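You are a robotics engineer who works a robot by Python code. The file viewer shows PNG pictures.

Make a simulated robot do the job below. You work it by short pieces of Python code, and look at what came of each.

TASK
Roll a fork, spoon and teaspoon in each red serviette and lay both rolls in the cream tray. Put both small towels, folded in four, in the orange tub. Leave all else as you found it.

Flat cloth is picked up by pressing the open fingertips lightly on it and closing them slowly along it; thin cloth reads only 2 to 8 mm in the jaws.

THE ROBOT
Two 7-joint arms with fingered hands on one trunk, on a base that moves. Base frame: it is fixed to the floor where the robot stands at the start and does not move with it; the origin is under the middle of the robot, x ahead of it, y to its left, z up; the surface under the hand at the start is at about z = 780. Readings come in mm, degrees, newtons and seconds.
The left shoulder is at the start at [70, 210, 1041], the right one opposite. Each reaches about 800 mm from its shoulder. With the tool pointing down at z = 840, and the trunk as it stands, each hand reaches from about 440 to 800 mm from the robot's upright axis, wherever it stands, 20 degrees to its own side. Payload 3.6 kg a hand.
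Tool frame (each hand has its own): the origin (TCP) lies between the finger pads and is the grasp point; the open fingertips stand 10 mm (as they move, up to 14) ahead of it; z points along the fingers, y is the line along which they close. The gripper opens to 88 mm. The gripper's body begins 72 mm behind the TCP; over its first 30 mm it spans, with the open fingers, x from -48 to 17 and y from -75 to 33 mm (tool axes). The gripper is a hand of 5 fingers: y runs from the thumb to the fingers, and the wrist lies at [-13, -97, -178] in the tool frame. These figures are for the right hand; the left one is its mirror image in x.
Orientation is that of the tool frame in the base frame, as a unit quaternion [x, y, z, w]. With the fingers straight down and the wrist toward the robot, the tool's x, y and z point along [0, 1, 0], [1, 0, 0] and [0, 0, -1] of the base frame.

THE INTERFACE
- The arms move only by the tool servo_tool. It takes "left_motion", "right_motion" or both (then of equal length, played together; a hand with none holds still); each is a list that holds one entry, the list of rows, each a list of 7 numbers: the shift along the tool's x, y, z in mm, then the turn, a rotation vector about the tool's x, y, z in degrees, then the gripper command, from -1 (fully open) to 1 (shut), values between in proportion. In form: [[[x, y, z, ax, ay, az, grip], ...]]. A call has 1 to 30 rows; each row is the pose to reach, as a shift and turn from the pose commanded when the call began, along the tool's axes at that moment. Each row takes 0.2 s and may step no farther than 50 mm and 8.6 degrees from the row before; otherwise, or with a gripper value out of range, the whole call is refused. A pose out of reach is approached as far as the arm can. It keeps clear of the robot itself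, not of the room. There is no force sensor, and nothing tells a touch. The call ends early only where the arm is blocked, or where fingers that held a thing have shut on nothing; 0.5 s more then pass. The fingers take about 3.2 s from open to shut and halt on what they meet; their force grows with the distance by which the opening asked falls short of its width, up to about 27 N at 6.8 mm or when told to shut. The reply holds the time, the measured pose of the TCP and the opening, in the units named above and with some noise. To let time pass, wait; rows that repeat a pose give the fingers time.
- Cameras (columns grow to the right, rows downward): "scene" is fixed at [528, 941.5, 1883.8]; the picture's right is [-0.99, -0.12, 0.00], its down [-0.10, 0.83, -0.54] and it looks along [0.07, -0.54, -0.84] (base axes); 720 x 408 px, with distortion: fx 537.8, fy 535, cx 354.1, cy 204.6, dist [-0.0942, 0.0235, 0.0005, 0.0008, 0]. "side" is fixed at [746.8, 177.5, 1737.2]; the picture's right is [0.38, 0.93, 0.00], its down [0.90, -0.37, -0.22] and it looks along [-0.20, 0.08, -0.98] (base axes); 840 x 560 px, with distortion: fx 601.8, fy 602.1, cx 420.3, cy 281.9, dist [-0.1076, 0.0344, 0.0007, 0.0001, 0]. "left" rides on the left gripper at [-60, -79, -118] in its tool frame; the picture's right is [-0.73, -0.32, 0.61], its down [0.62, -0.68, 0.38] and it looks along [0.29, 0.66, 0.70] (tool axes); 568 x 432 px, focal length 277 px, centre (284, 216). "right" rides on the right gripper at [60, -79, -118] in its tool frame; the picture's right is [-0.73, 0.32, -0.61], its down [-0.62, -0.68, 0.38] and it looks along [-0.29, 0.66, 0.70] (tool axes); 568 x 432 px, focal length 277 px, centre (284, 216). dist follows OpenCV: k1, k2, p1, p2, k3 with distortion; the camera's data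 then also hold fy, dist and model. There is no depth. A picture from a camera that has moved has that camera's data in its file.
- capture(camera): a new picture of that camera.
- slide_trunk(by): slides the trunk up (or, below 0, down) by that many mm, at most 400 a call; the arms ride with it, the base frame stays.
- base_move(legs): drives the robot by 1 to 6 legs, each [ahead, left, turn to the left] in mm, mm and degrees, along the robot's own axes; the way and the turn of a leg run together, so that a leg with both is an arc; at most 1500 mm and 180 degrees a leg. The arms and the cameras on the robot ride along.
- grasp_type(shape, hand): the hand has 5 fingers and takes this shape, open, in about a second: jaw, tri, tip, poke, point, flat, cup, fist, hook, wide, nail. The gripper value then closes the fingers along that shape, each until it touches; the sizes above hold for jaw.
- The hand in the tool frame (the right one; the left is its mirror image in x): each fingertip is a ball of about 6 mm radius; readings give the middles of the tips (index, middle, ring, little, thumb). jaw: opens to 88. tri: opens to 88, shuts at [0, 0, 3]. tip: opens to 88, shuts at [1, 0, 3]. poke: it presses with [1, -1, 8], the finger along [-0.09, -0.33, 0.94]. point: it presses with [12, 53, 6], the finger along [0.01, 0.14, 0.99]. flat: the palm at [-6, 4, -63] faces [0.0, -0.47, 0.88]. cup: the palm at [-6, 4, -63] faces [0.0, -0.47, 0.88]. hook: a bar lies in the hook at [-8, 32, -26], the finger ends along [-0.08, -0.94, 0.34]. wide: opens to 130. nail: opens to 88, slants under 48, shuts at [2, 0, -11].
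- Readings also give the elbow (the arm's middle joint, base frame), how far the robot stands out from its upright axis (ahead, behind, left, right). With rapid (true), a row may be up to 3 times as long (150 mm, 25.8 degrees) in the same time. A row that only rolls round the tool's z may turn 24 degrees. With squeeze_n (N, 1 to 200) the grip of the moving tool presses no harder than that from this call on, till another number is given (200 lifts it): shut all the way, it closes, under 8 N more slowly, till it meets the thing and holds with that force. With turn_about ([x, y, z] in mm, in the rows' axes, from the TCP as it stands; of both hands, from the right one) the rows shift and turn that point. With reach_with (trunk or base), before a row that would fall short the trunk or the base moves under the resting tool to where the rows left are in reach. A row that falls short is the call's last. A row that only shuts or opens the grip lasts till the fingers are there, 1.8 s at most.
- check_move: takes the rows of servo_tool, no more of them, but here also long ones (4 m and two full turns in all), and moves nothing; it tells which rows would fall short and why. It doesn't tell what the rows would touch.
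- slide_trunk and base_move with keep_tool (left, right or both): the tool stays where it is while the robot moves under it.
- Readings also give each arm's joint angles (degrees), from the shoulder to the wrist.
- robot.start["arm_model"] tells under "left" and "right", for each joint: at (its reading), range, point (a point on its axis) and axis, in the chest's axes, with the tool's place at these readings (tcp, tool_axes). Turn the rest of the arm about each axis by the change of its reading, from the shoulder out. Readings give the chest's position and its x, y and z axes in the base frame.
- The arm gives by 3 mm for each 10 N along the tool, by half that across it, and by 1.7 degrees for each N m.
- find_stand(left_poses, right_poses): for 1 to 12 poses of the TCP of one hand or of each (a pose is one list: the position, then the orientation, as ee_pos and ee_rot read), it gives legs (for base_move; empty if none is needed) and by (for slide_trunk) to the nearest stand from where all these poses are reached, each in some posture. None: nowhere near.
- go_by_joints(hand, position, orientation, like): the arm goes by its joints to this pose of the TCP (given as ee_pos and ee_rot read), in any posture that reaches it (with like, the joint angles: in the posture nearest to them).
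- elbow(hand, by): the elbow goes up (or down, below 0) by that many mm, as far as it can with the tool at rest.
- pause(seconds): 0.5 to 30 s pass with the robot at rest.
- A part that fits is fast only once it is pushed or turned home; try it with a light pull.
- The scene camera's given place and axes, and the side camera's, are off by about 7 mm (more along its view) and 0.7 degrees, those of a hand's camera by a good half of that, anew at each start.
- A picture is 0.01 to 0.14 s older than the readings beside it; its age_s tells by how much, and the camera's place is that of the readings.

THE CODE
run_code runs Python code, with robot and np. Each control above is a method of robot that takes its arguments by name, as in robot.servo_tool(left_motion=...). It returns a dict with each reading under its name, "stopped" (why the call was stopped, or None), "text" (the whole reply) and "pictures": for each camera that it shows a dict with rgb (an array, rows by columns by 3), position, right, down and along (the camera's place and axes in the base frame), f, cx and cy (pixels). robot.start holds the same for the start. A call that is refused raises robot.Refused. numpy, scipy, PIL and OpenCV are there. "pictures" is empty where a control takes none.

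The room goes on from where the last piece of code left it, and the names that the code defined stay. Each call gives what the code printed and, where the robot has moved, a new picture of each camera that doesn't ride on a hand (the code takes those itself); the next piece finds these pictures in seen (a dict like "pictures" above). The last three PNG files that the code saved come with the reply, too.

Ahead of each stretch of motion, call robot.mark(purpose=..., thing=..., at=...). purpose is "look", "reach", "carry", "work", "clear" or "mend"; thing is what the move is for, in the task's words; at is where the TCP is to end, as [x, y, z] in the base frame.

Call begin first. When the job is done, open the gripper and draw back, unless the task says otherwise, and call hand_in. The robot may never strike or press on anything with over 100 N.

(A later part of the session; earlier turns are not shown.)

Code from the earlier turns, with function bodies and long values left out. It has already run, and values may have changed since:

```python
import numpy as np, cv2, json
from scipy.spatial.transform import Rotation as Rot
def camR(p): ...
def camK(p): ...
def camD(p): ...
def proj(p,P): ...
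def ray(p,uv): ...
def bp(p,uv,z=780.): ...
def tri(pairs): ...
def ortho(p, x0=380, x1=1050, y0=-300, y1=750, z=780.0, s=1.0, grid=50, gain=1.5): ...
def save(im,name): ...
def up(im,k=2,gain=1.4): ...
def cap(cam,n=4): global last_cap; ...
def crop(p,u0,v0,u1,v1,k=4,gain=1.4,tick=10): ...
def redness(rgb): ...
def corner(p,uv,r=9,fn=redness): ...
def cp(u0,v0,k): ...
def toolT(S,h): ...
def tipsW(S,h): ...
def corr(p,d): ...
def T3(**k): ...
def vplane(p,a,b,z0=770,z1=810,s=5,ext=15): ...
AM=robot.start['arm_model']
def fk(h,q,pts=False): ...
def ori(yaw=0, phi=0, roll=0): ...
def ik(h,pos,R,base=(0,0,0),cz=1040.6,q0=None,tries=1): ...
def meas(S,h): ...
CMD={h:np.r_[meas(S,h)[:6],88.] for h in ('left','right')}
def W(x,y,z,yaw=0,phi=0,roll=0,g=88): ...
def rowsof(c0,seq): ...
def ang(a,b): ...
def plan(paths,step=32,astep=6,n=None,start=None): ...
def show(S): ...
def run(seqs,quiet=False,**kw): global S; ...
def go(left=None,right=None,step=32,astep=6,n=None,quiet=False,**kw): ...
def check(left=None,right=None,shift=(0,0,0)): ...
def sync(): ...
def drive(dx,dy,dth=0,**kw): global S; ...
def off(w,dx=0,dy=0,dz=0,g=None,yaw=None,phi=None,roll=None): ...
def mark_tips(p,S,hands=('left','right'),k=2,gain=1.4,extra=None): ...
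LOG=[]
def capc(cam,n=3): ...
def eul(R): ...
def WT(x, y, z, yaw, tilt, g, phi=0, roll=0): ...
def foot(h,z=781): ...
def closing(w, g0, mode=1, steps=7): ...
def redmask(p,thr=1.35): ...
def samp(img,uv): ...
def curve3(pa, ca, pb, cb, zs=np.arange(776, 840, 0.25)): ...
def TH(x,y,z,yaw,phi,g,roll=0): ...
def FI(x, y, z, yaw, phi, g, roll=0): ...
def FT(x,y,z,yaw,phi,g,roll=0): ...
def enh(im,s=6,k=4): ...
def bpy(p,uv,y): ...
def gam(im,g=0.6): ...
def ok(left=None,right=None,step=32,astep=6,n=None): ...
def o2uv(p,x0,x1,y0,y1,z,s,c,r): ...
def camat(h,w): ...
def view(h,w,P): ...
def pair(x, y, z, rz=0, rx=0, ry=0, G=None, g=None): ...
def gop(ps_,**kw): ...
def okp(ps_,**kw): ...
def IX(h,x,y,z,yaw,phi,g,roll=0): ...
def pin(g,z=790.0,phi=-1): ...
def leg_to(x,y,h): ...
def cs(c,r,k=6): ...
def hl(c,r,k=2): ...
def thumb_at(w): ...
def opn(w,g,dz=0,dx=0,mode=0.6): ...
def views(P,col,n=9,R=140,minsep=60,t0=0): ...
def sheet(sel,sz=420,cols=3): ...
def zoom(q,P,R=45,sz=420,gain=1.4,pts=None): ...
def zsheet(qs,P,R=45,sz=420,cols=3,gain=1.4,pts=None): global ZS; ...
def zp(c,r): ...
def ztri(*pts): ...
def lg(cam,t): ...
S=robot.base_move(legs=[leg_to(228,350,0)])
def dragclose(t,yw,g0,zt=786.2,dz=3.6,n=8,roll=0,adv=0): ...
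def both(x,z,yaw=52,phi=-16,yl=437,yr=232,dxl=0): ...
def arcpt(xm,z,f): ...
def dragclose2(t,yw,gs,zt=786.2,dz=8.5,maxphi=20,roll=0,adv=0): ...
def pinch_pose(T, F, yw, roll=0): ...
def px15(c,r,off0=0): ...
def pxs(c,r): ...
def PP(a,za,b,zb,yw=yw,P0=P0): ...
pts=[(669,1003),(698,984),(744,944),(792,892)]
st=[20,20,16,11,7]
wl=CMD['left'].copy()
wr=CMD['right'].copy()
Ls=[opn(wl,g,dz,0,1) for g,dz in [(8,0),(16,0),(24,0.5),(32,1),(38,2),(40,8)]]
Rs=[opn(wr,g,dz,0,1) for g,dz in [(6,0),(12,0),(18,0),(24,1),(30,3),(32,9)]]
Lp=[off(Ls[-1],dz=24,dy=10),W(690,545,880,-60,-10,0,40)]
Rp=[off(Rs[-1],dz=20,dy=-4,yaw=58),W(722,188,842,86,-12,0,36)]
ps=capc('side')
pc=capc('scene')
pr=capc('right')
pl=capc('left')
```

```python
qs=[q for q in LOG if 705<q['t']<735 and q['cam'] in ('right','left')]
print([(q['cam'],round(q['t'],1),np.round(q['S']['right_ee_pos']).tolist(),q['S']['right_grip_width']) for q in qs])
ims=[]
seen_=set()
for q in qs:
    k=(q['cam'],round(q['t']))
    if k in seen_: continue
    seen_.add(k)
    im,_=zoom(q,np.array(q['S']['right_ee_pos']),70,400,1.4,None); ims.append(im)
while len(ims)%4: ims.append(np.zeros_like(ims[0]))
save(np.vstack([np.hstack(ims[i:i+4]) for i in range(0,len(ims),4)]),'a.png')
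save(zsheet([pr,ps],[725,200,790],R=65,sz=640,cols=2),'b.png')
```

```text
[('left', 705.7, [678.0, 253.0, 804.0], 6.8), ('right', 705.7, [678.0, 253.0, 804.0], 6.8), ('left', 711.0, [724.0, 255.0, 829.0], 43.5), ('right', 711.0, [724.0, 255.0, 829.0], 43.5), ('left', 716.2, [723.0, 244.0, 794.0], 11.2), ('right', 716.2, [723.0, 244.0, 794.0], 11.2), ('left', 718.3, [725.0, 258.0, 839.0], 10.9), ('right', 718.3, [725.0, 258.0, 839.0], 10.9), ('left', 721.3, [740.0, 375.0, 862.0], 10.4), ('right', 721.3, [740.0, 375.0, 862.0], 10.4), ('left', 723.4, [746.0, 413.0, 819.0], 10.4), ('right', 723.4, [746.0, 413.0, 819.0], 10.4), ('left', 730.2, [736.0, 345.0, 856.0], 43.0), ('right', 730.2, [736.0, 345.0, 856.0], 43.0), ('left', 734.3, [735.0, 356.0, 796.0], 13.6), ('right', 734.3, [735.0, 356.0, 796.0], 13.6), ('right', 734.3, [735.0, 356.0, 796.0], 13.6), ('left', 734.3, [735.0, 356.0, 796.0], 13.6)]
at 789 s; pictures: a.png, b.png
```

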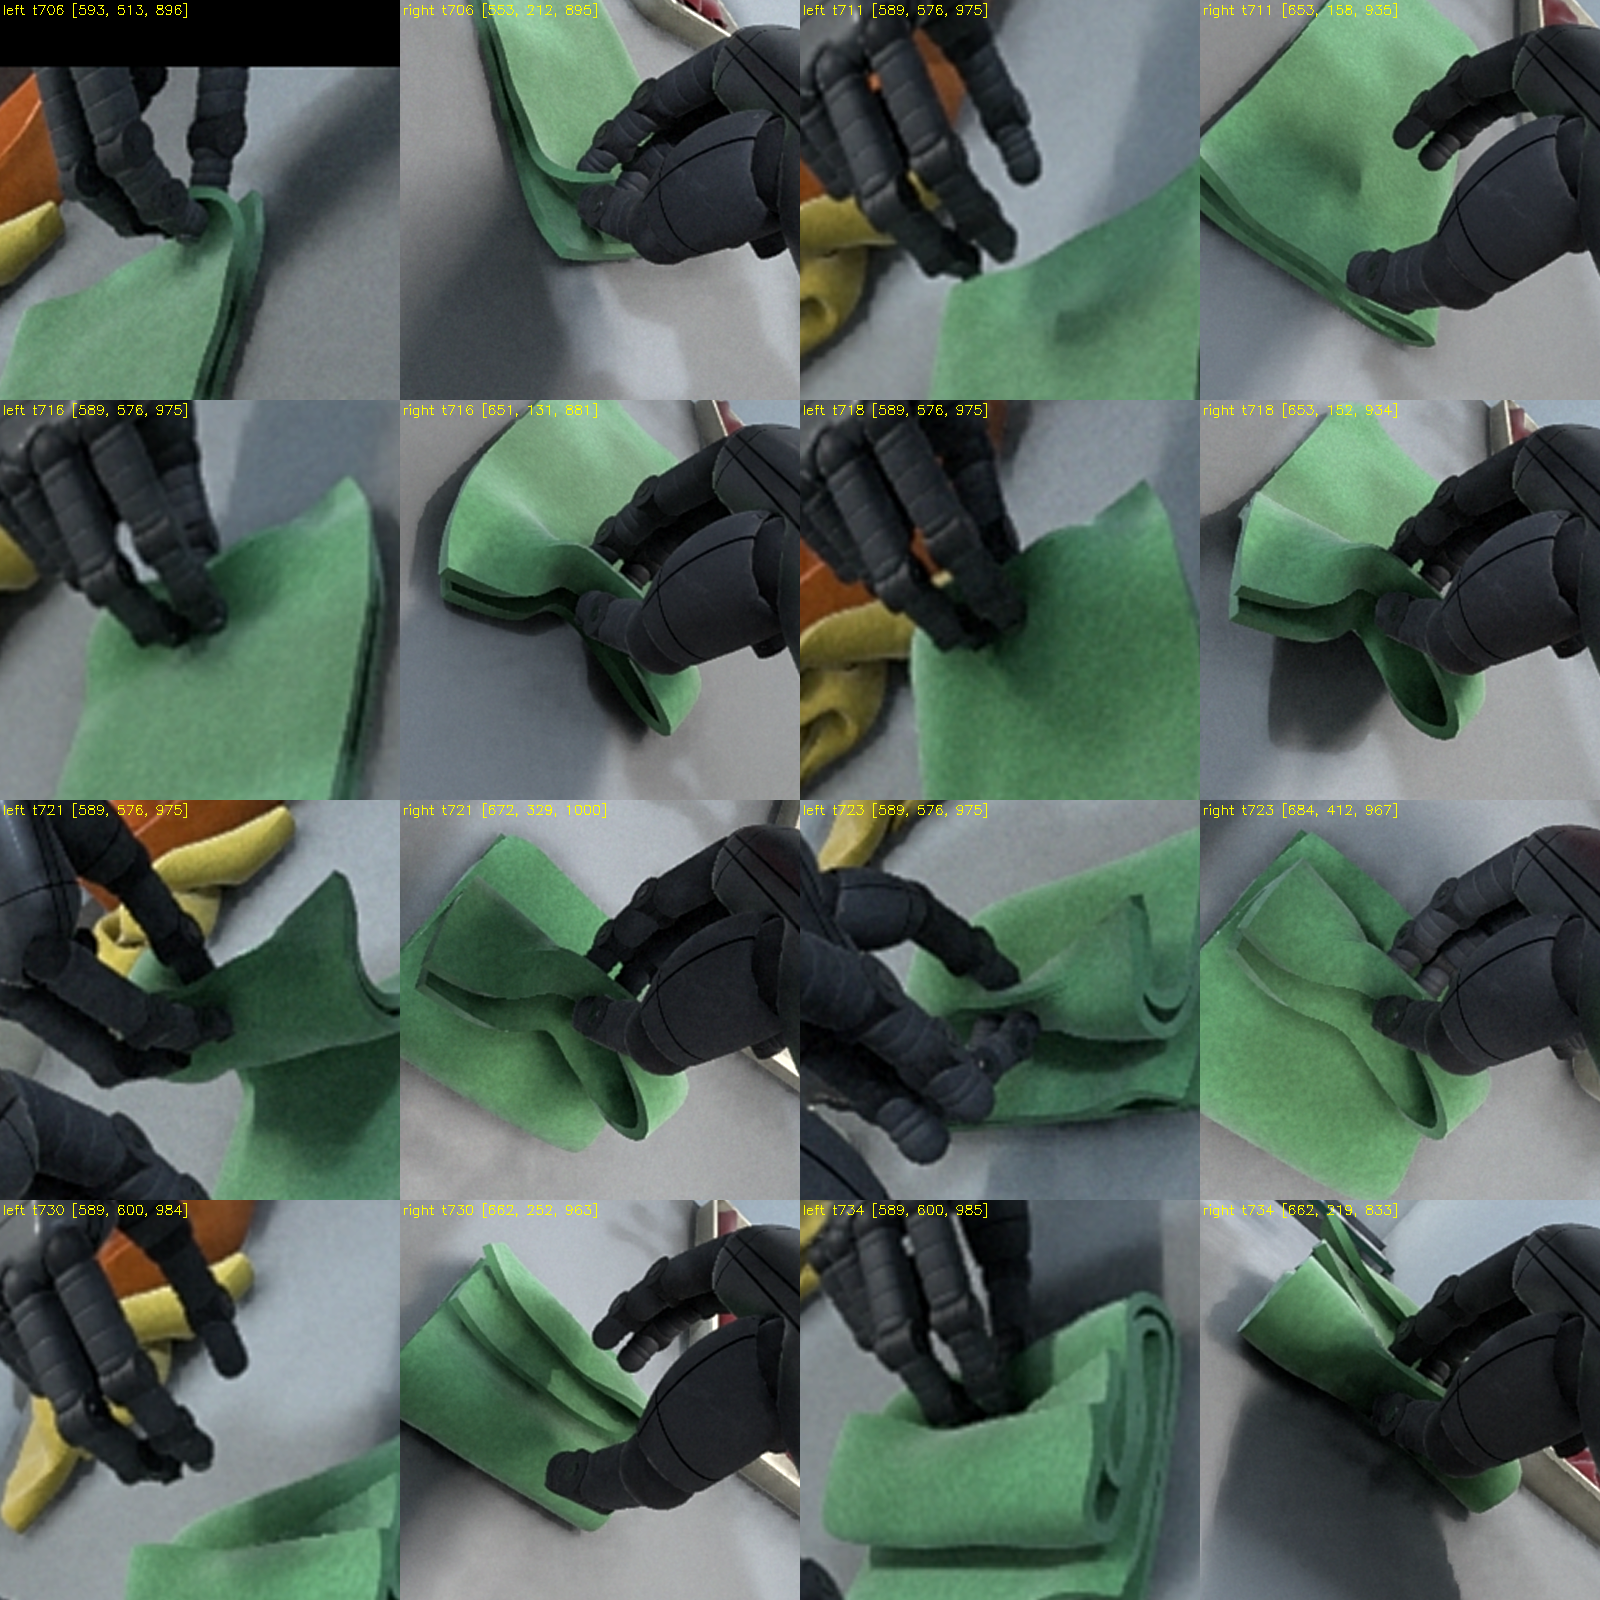

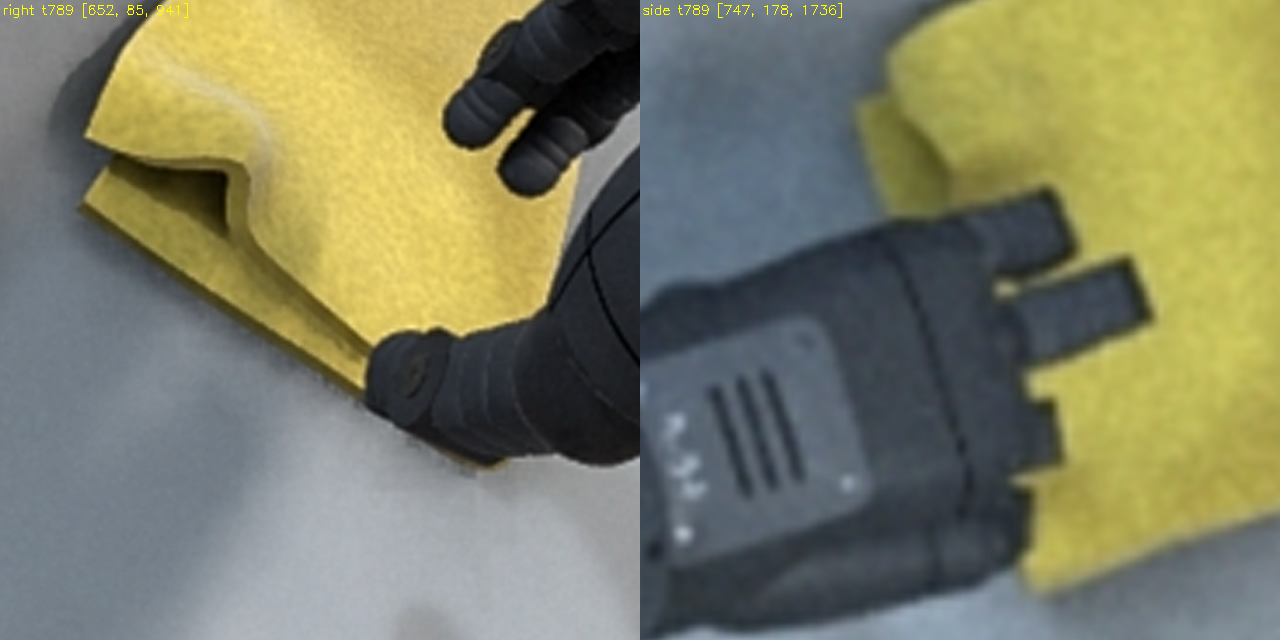

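```python
rows=set()
for q in LOG:
    s=q.get('S')
    if not s or s.get('right_shape')!='tri' : continue
    R=Rot.from_quat(s['right_ee_rot']).as_matrix(); T=(tipsW(s,'right')-np.array(s['right_ee_pos']))@R
    rows.add((round(s['right_grip_width']),tuple(T[0].round().tolist()),tuple(T[1].round().tolist()),tuple(T[4].round().tolist())))
for r in sorted(rows)[::2]: print(r)
save(zsheet([pr,pl,ps],[737,316,790],R=130,sz=560,cols=3),'a.png')
```

```text
(0, (5.0, -1.0, 2.0), (-9.0, -1.0, 4.0), (-2.0, -10.0, 3.0))
(0, (7.0, -1.0, 2.0), (-7.0, 2.0, 4.0), (-2.0, -8.0, 3.0))
(0, (7.0, -1.0, 2.0), (-6.0, 0.0, 4.0), (-1.0, -10.0, 4.0))
(0, (7.0, -0.0, 3.0), (-6.0, 0.0, 4.0), (-1.0, -11.0, 3.0))
(0, (8.0, 0.0, 4.0), (-7.0, 2.0, 2.0), (-1.0, -3.0, 3.0))
(0, (8.0, 7.0, 4.0), (-8.0, -1.0, 0.0), (1.0, 3.0, -0.0))
(0, (9.0, 1.0, 3.0), (-5.0, 5.0, 4.0), (1.0, -3.0, 3.0))
(0, (9.0, 1.0, 3.0), (-5.0, 5.0, 4.0), (2.0, -3.0, 3.0))
(0, (9.0, 8.0, 3.0), (-8.0, 2.0, 1.0), (4.0, 3.0, -2.0))
(0, (9.0, 8.0, 4.0), (-7.0, 3.0, 2.0), (4.0, 2.0, -0.0))
(1, (9.0, 10.0, 4.0), (-7.0, -0.0, -0.0), (2.0, -2.0, 0.0))
(2, (7.0, 1.0, 3.0), (-8.0, 1.0, 4.0), (-1.0, -13.0, 2.0))
(2, (7.0, 7.0, 4.0), (-7.0, 6.0, 3.0), (-0.0, -6.0, 2.0))
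(2, (8.0, 7.0, 3.0), (-6.0, 6.0, 3.0), (0.0, -5.0, 2.0))
(3, (8.0, -0.0, 3.0), (-8.0, 1.0, 3.0), (-1.0, -15.0, 2.0))
(6, (7.0, 10.0, 5.0), (-8.0, 9.0, 4.0), (1.0, -11.0, 4.0))
(6, (8.0, 9.0, 3.0), (-7.0, 11.0, 3.0), (-2.0, -9.0, 3.0))
(7, (6.0, 7.0, 2.0), (-7.0, 8.0, 2.0), (2.0, -4.0, 2.0))
(7, (6.0, 9.0, 3.0), (-8.0, 7.0, 2.0), (1.0, -2.0, -0.0))
(7, (7.0, 9.0, 3.0), (-8.0, 7.0, 2.0), (1.0, -2.0, -0.0))
(7, (8.0, 7.0, 3.0), (-8.0, 7.0, 2.0), (1.0, -6.0, 1.0))
(8, (7.0, 7.0, 2.0), (-8.0, 6.0, 2.0), (-0.0, -3.0, 0.0))
(10, (7.0, 9.0, 3.0), (-8.0, 9.0, 2.0), (2.0, -8.0, 2.0))
(10, (8.0, 10.0, 3.0), (-7.0, 9.0, 2.0), (1.0, -8.0, 1.0))
(11, (7.0, 12.0, 2.0), (-8.0, 11.0, 2.0), (1.0, -5.0, 0.0))
(14, (7.0, 12.0, 3.0), (-7.0, 12.0, 2.0), (2.0, -6.0, 0.0))
(18, (7.0, 15.0, 5.0), (-7.0, 15.0, 3.0), (0.0, -15.0, 3.0))
(24, (8.0, 17.0, 4.0), (-7.0, 19.0, 3.0), (0.0, -19.0, 2.0))
(25, (7.0, 18.0, 3.0), (-7.0, 19.0, 3.0), (-0.0, -21.0, 3.0))
(25, (7.0, 18.0, 5.0), (-6.0, 19.0, 3.0), (-0.0, -21.0, 3.0))
(28, (7.0, 20.0, 3.0), (-8.0, 21.0, 3.0), (1.0, -21.0, 3.0))
(29, (7.0, 21.0, 4.0), (-7.0, 20.0, 3.0), (0.0, -22.0, 3.0))
(31, (7.0, 20.0, 2.0), (-7.0, 20.0, 3.0), (-0.0, -21.0, 1.0))
(32, (7.0, 21.0, 3.0), (-7.0, 21.0, 3.0), (0.0, -21.0, 2.0))
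(34, (7.0, 22.0, 4.0), (-7.0, 23.0, 3.0), (-0.0, -25.0, 2.0))
(34, (7.0, 24.0, 4.0), (-7.0, 24.0, 3.0), (-0.0, -24.0, 3.0))
(36, (9.0, 26.0, 3.0), (-8.0, 26.0, 3.0), (-2.0, -26.0, 3.0))
(43, (7.0, 27.0, 3.0), (-7.0, 28.0, 3.0), (-1.0, -28.0, 2.0))
(44, (7.0, 28.0, 3.0), (-7.0, 28.0, 3.0), (-1.0, -28.0, 2.0))
(44, (7.0, 29.0, 3.0), (-6.0, 28.0, 3.0), (-0.0, -29.0, 3.0))
(50, (8.0, 31.0, 3.0), (-7.0, 31.0, 3.0), (-0.0, -32.0, 3.0))
(51, (8.0, 31.0, 3.0), (-7.0, 31.0, 4.0), (-0.0, -32.0, 3.0))
(52, (8.0, 33.0, 4.0), (-7.0, 34.0, 3.0), (-0.0, -33.0, 1.0))
(55, (8.0, 34.0, 4.0), (-7.0, 34.0, 3.0), (0.0, -34.0, 3.0))
(58, (8.0, 35.0, 3.0), (-7.0, 34.0, 2.0), (1.0, -36.0, 2.0))
at 789 s; pictures: a.png
```

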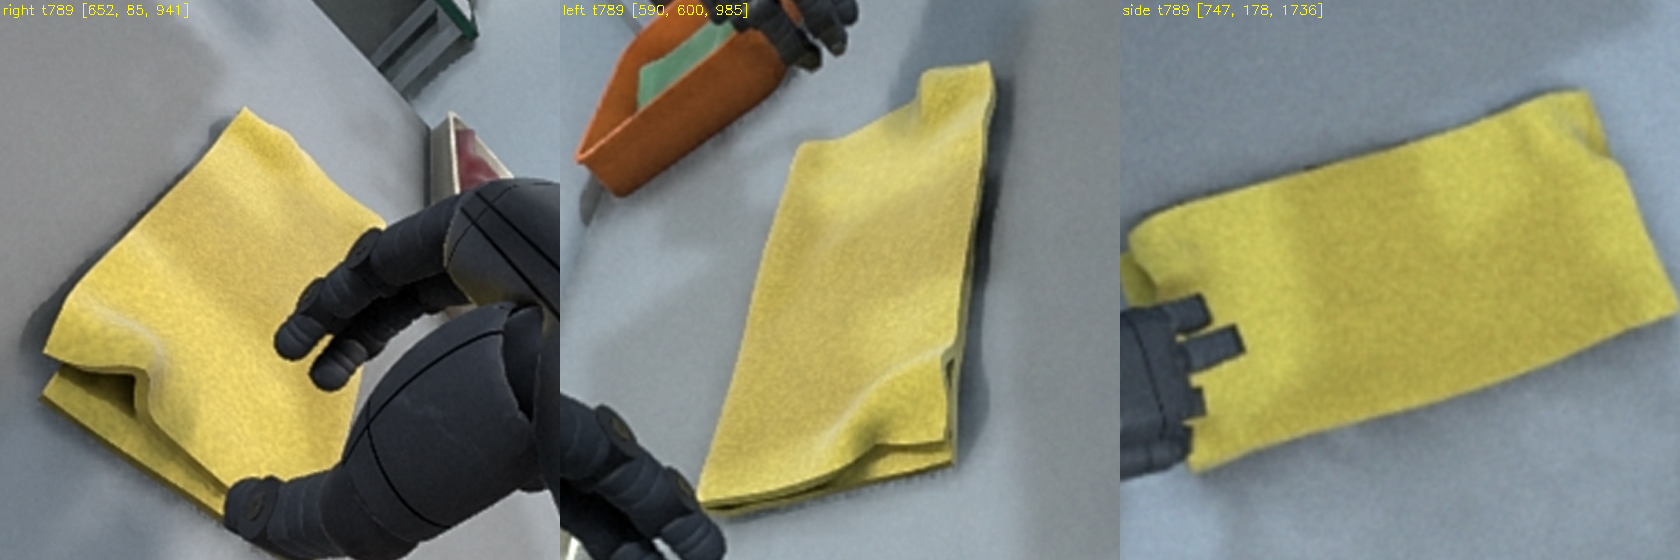

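```python
c=np.array([736.5,315.0]); yw=86
w0=W(*c,796.0,yw,-0.7,0,50)
Rp=[W(731,270,838,86,-6,0,46),W(736,311,815,86,-1,0,50),off(w0,dz=6),w0]
cl=[off(w0,g=g) for g in np.linspace(50,0,11)[1:]]
if ok(right=Rp,step=[30,20,10,6]):
    robot.mark(purpose='reach',thing='yellow towel, the middle of the folded strip',at=list(w0[:3]))
    go(right=Rp,step=[30,20,10,6],quiet=True,squeeze_n=16)
    robot.mark(purpose='work',thing='yellow towel, second fold',at=list(w0[:3]))
    run({'right':np.array(cl)},squeeze_n=16)
    ps=capc('side'); pc=capc('scene'); pr=capc('right'); pl=capc('left')
    save(zsheet([pr,pl],[730,316,795],R=90,sz=760,cols=2),'a.png')
    save(np.hstack([ortho(ps,620,900,140,460,788,2.6,grid=20,gain=1.3),ortho(pc,620,900,140,460,788,2.6,grid=20,gain=1.2)]),'b.png')
```

```text
left: [690.6, 546.2, 879.9, -59.8, -9.8, 0.2, 38.6] err [0.6, 1.2, -0.1, 0.2, 0.2, 0.2] j [97, 74, -98, 119, 106, -43, -21]
 right: [736.3, 316.9, 796.5, 85.8, -0.9, 0.0, 11.6] err [-0.2, 1.9, 0.5, -0.2, -0.2, 0.0] j [97, 33, -112, 93, 122, -40, -44]
 t 794.1 base [229.1, 355.0, -0.1] chest z 1042.0 stopped: None
at 794 s; pictures: scene, side, a.png, b.png
```

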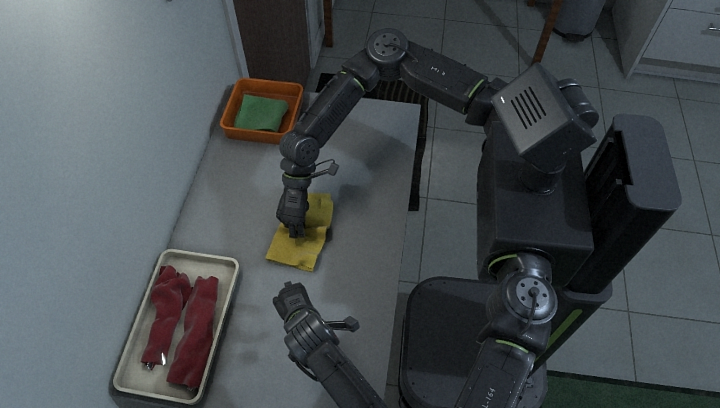

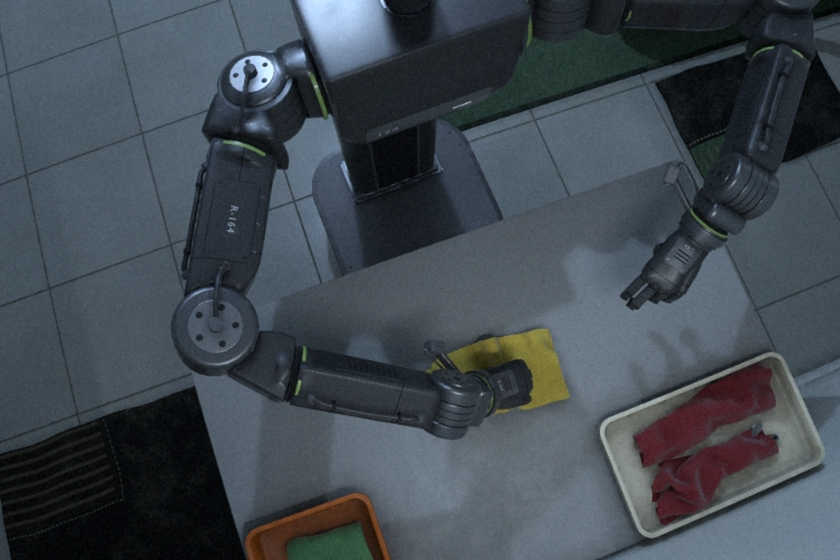

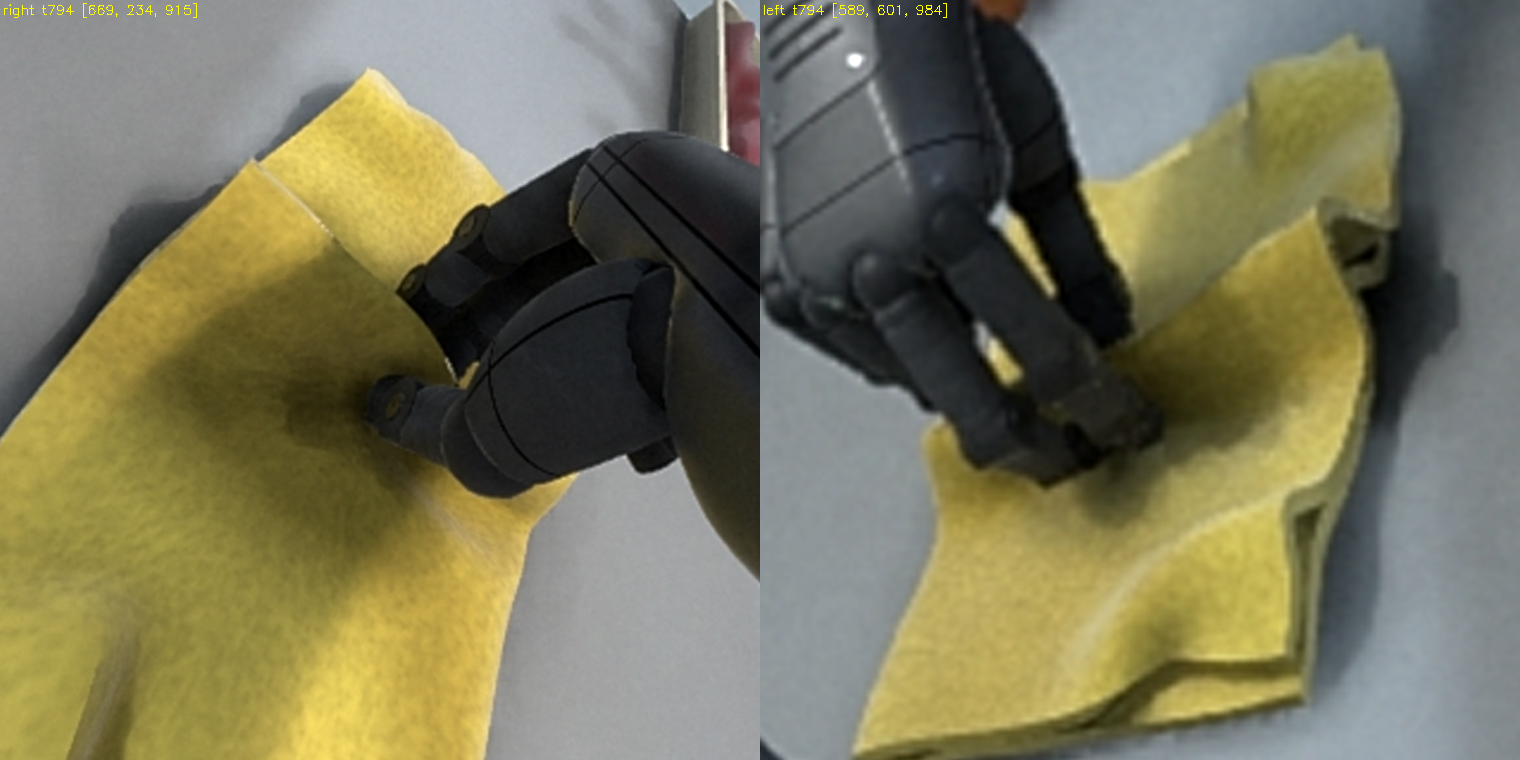

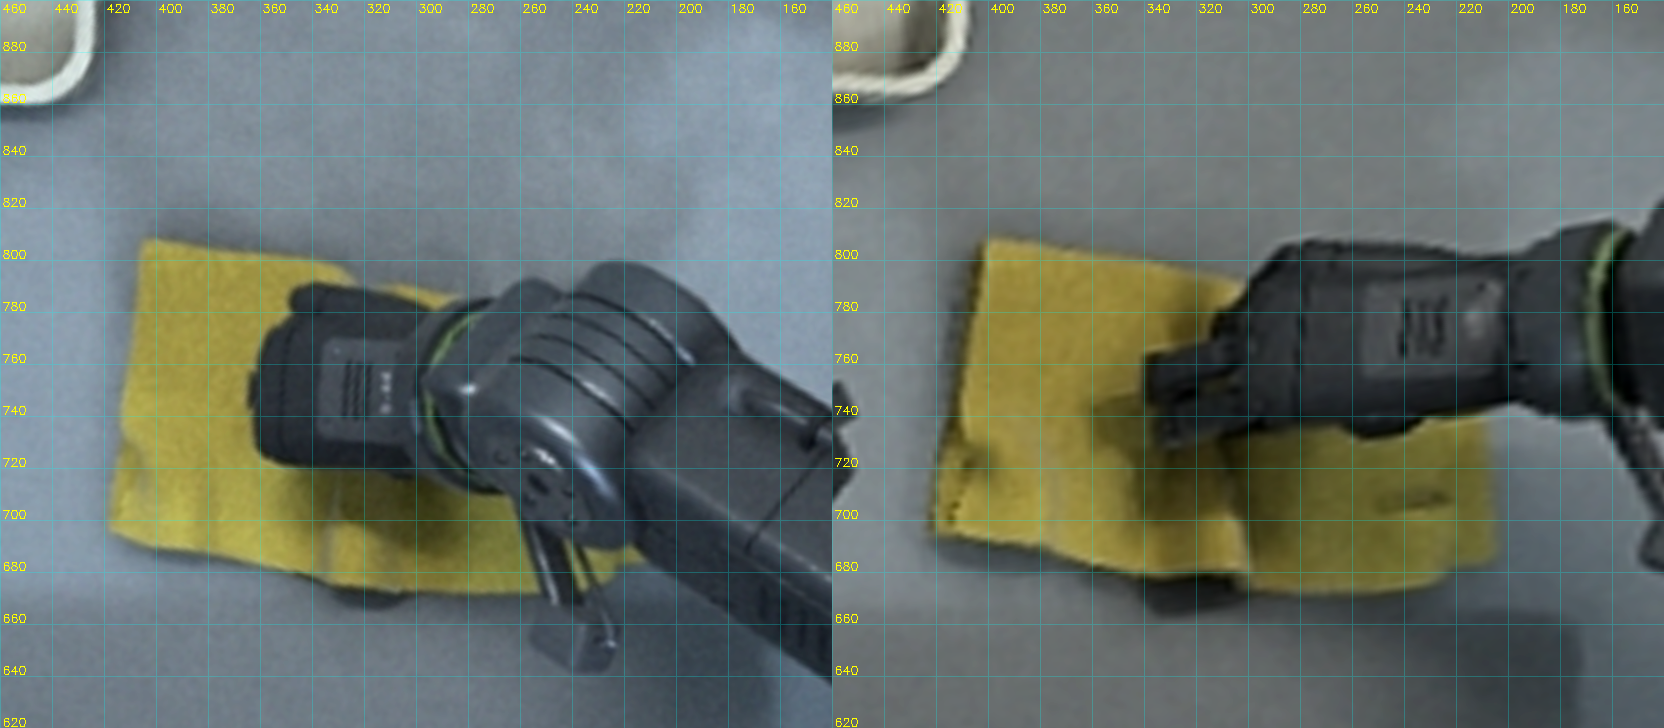

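```python
Rp=[W(736.5,315,812,86,-1,0,0),W(738,314,860,86,-3,0,0),W(742,308,935,85,-6,0,0)]
robot.mark(purpose='work',thing='yellow towel, second fold',at=[742,308,935])
go(right=Rp,step=[8,16,22],squeeze_n=16)
ps=capc('side'); pc=capc('scene'); pr=capc('right'); pl=capc('left')
save(np.hstack([up(pr['rgb'],1.5,1.4),up(pl['rgb'],1.5,1.4)]),'c.png')
save(crop(pc,230,150,370,290,6,1.4),'b.png')
```

```text
left: [690.7, 546.0, 879.9, -59.8, -9.8, 0.2, 38.6] err [0.7, 1.0, -0.1, 0.2, 0.2, 0.2] j [97, 74, -98, 119, 106, -43, -21]
 right: [742.0, 309.8, 935.1, 85.1, -6.0, 0.3, 9.2] err [0.0, 1.8, 0.1, 0.1, 0.0, 0.3] j [108, 37, -104, 93, 131, -52, -42]
 t 796.6 base [229.1, 355.0, -0.1] chest z 1041.3 stopped: None
at 798 s; pictures: scene, side, c.png, b.png
```

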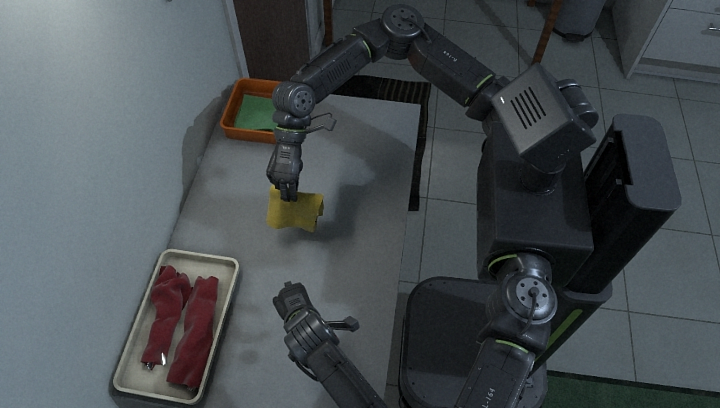

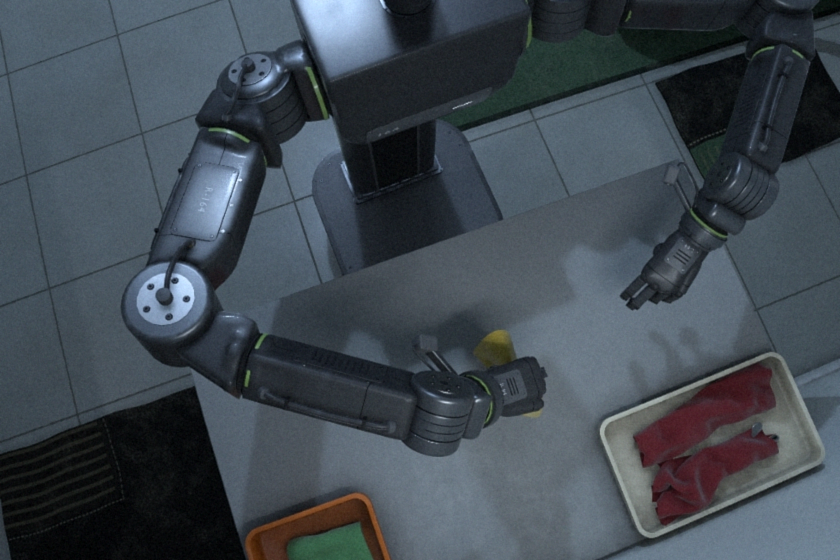

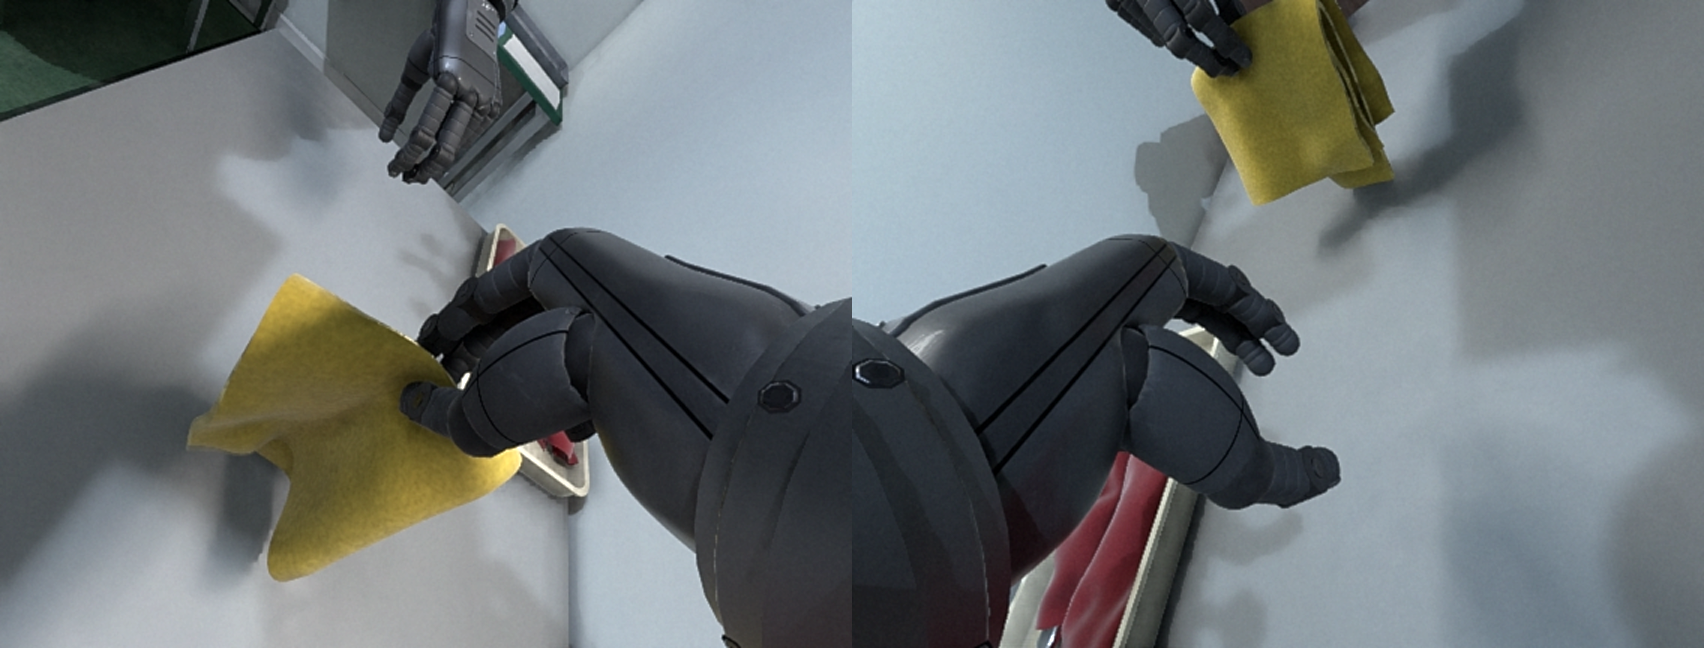

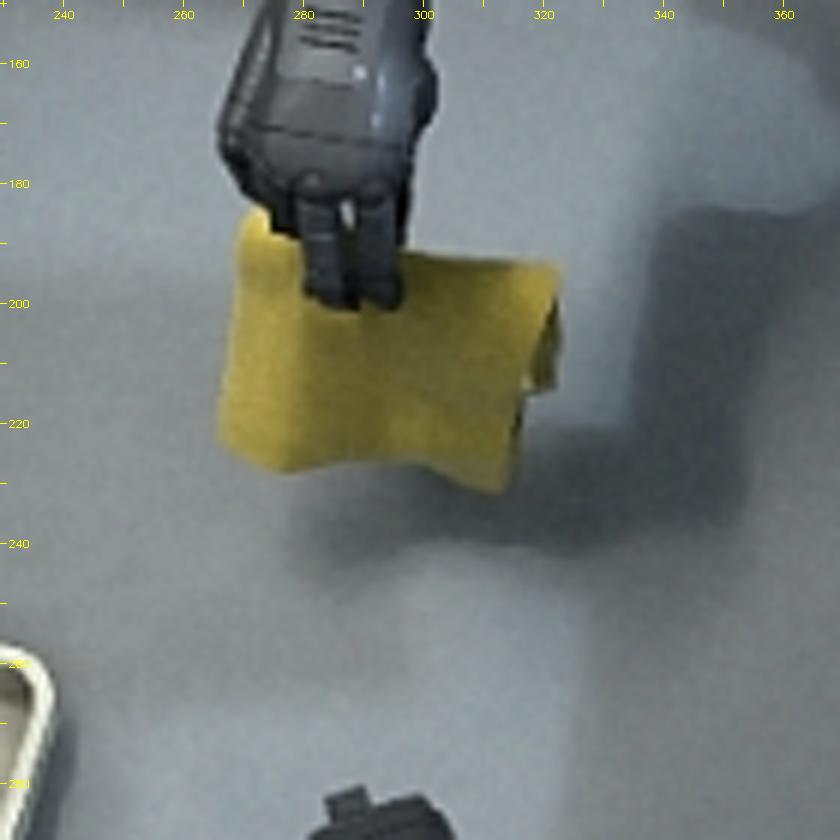

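```python
ps=capc('side',2); pc=capc('scene',2); pr=capc('right',2); pl=capc('left',2)
def pxs(c,r): return (230+(c+0.5)/6-0.5,150+(r+0.5)/6-0.5)
print('F thumb side outer',tri([(pr,px15(188,447)),(pl,px15(1394,112,852)),(pc,pxs(555,388))]))
print('finger side outer E',tri([(pl,px15(1372,165,852)),(pc,pxs(503,490))]))
print('finger side far',tri([(pl,px15(1258,205,852)),(pc,pxs(270,470))]))
print('near spine',tri([(pr,px15(295,275)),(pc,pxs(555,265))]))
print('far spine',tri([(pr,px15(520,460)),(pc,pxs(250,210)),(pl,px15(1193,80,852))]))
for z in (820,835,850): print('thumb far',bp(pr,px15(275,578),z).round(),'inner',bp(pl,px15(1393,180,852),z).round())
save(np.hstack([crop(pl,200,0,380,160,5,1.6),crop(pr,110,170,360,400,4,1.6)[:800]]),'a.png')
```

```text
F thumb side outer (array([689.43925588, 290.68664966, 826.25586034]), [np.float64(1.2449852409531297), np.float64(1.598988014501851), np.float64(0.9202941365289157)])
finger side outer E (array([702.88837954, 339.7265545 , 826.04398167]), [np.float64(0.7024322161709959), np.float64(0.702432216170973)])
finger side far (array([785.92927621, 358.01335059, 854.53125685]), [np.float64(1.1034839134373953), np.float64(1.10348391343734)])
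near spine (array([679.57246368, 312.20320015, 942.41409742]), [np.float64(0.24560416483955302), np.float64(0.24560416483974756)])
far spine (array([791.29863364, 301.81879665, 939.99282137]), [np.float64(1.8369243557211994), np.float64(2.4879158730631223), np.float64(1.8152198933318684)])
thumb far [[758. 257. 820.]] inner [[689. 360. 820.]]
thumb far [[752. 255. 835.]] inner [[680. 382. 835.]]
thumb far [[747. 252. 850.]] inner [[671. 404. 850.]]
at 798 s; pictures: a.png
```

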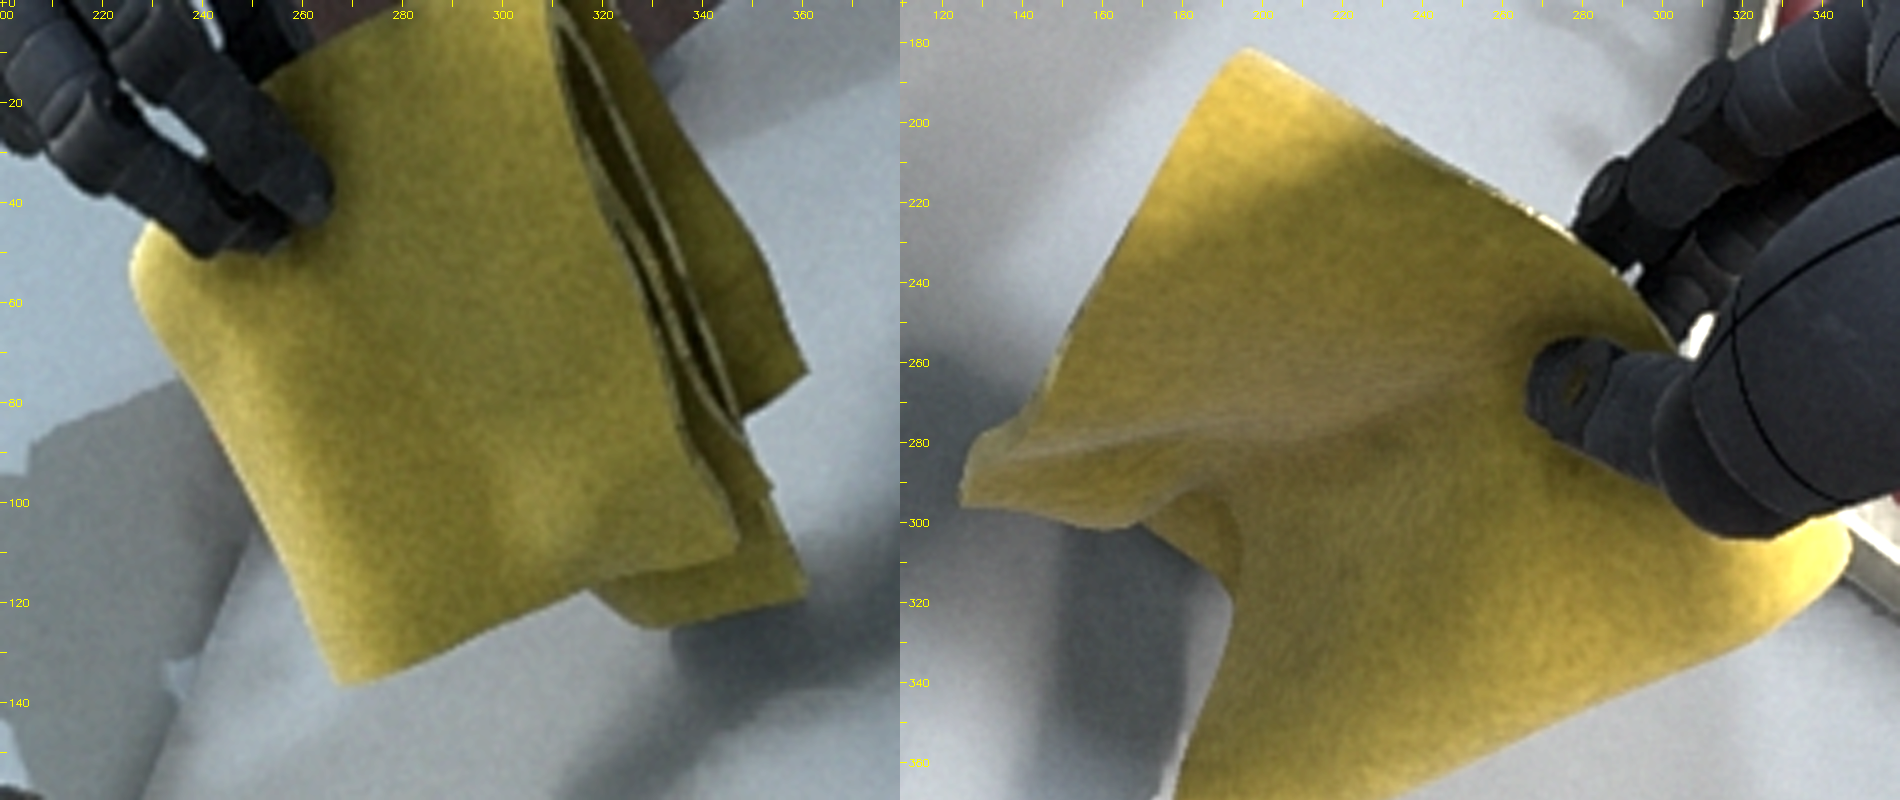

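```python
carry=[W(742,220,938,66,-6,0,0),W(722,80,930,28,-4,0,0),W(728,-12,912,2,-2,0,0),W(790,-26,897,-2,0,0,0)]
for ph in (14,8,2):
    lay=[W(850,-26,890,-2,2,0,0),W(900,-26,868,-2,ph*0.6,0,0),W(930,-26,848,-2,ph,0,0),W(950,-26,836,-2,ph,0,0),W(962,-26,836,-2,ph,0,0)]
    print(ph,ok(right=carry+lay))
    q=S['right_joint angles']
    for w in carry+lay:
        q,e=ik('right',w[:3],ori(*w[3:6]),(229,355,0),1041,q0=q)
    print(q,e)
print(AM['right']['range'])
```

```text
right hand would fall short: row 25, 26, 27 (row 25: the arm is stretched; short by 6.0 mm and 1.0 degrees; no clear posture reaches the last pose from here; it does with the base 100.0 mm ahead and 0.0 to the left; it does with the tool turned by [-1.0, -30.0, 0.0] degrees about the base axes; with reach_with the robot looks for a place from which the rows are in reach)
14 False
[ 90.  22. -98.  11. 101. -62.  -9.] 30.7
right hand would fall short: row 26, 27 (row 26: the arm is stretched; short by 9.0 mm and 0.0 degrees; no clear posture reaches the last pose from here; it does with the base 100.0 mm ahead and 0.0 to the left; it does with the tool turned by [-1.0, -30.0, 0.0] degrees about the base axes; with reach_with the robot looks for a place from which the rows are in reach)
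8 False
[ 88.  22. -85.  11.  90. -59. -11.] 14.8
2 True
[ 85.  25. -70.  17.  77. -56.  -9.] 0.0
[[-66.0, 170.0], [-23.0, 147.0], [-147.0, 147.0], [2.0, 144.0], [-164.0, 164.0], [-81.0, 81.0], [-172.0, 172.0]]
at 798 s; pictures: scene, side
```

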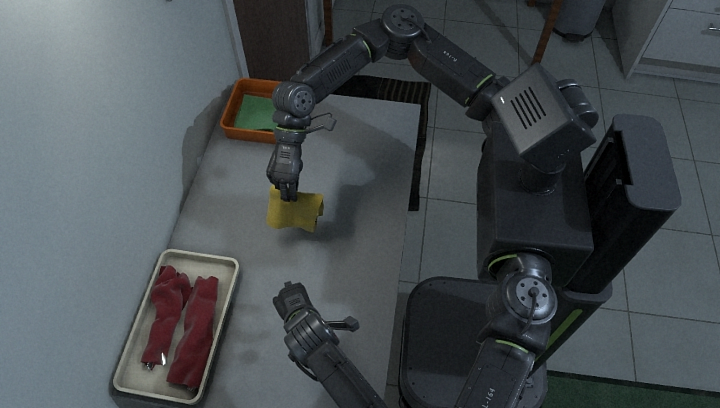

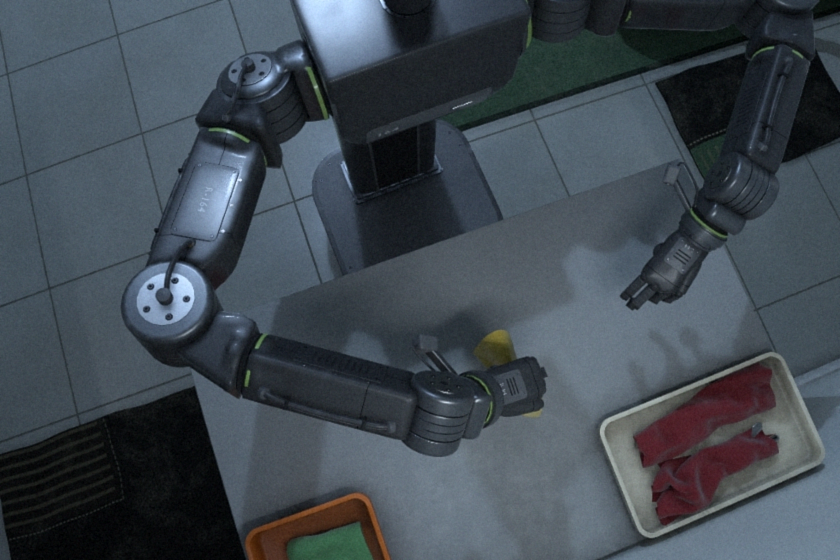

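```python
path=[W(742,220,938,66,-6,0,0),W(722,80,932,28,-4,0,0),W(728,-18,914,2,-2,0,0),W(785,-33,900,-2,0,0,0),W(845,-33,890,-2,0,0,0),W(885,-33,874,-2,0,0,0)]
st=[30,36,32,22,16,13]
if ok(right=path,step=st):
    robot.mark(purpose='carry',thing='yellow towel folded in four, into the orange tub',at=[953,-33,842])
    go(right=path,step=st,squeeze_n=16)
    ps=capc('side'); pc=capc('scene'); pr=capc('right')
    save(np.hstack([up(pr['rgb'],1.5,1.3),cv2.resize(crop(pc,200,50,330,180,5,1.3),(648,648))]),'c.png')
```

```text
left: [690.5, 545.4, 880.1, -59.8, -9.8, 0.2, 38.6] err [0.5, 0.4, 0.1, 0.2, 0.2, 0.2] j [97, 74, -98, 119, 106, -43, -21]
 right: [884.3, -31.8, 873.8, -1.8, 0.2, -0.1, 7.8] err [-0.7, 1.2, -0.2, 0.2, 0.2, -0.1] j [108, 52, -119, 70, 92, -46, 22]
 t 803.8 base [229.1, 355.0, -0.1] chest z 1040.8 stopped: None
at 804 s; pictures: scene, side, c.png
```

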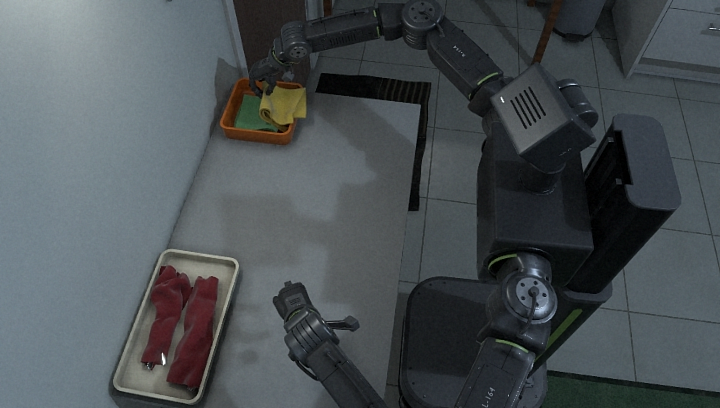

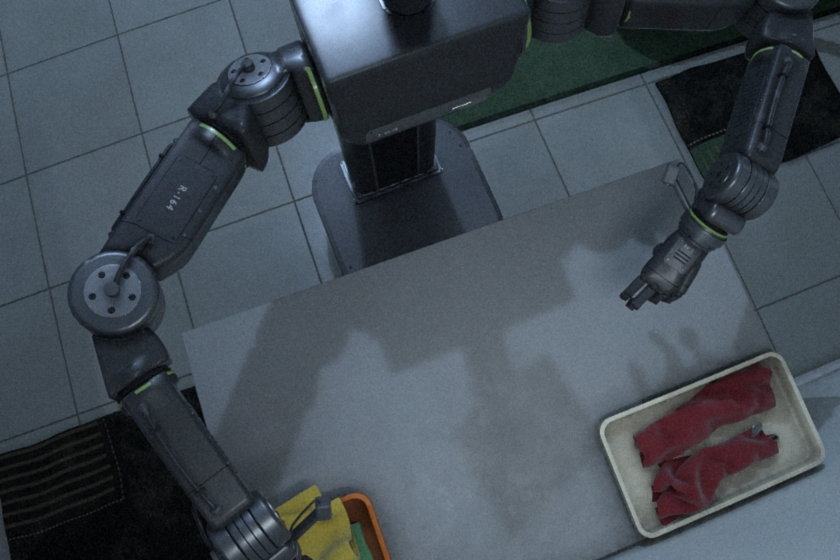

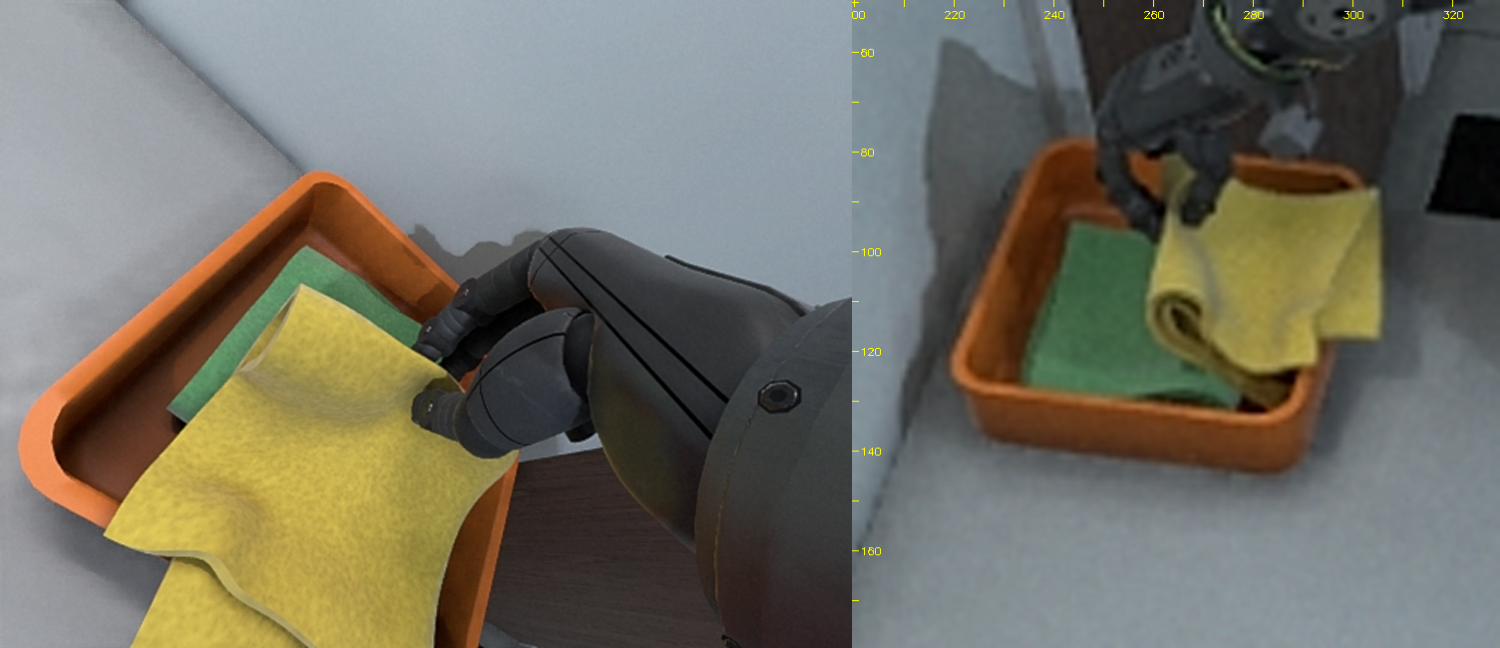

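```python
save(zsheet([pr,pc,ps],[830,-20,835],R=100,sz=600,cols=3,gain=1.5),'a.png')
```

```text
at 804 s; pictures: a.png
```

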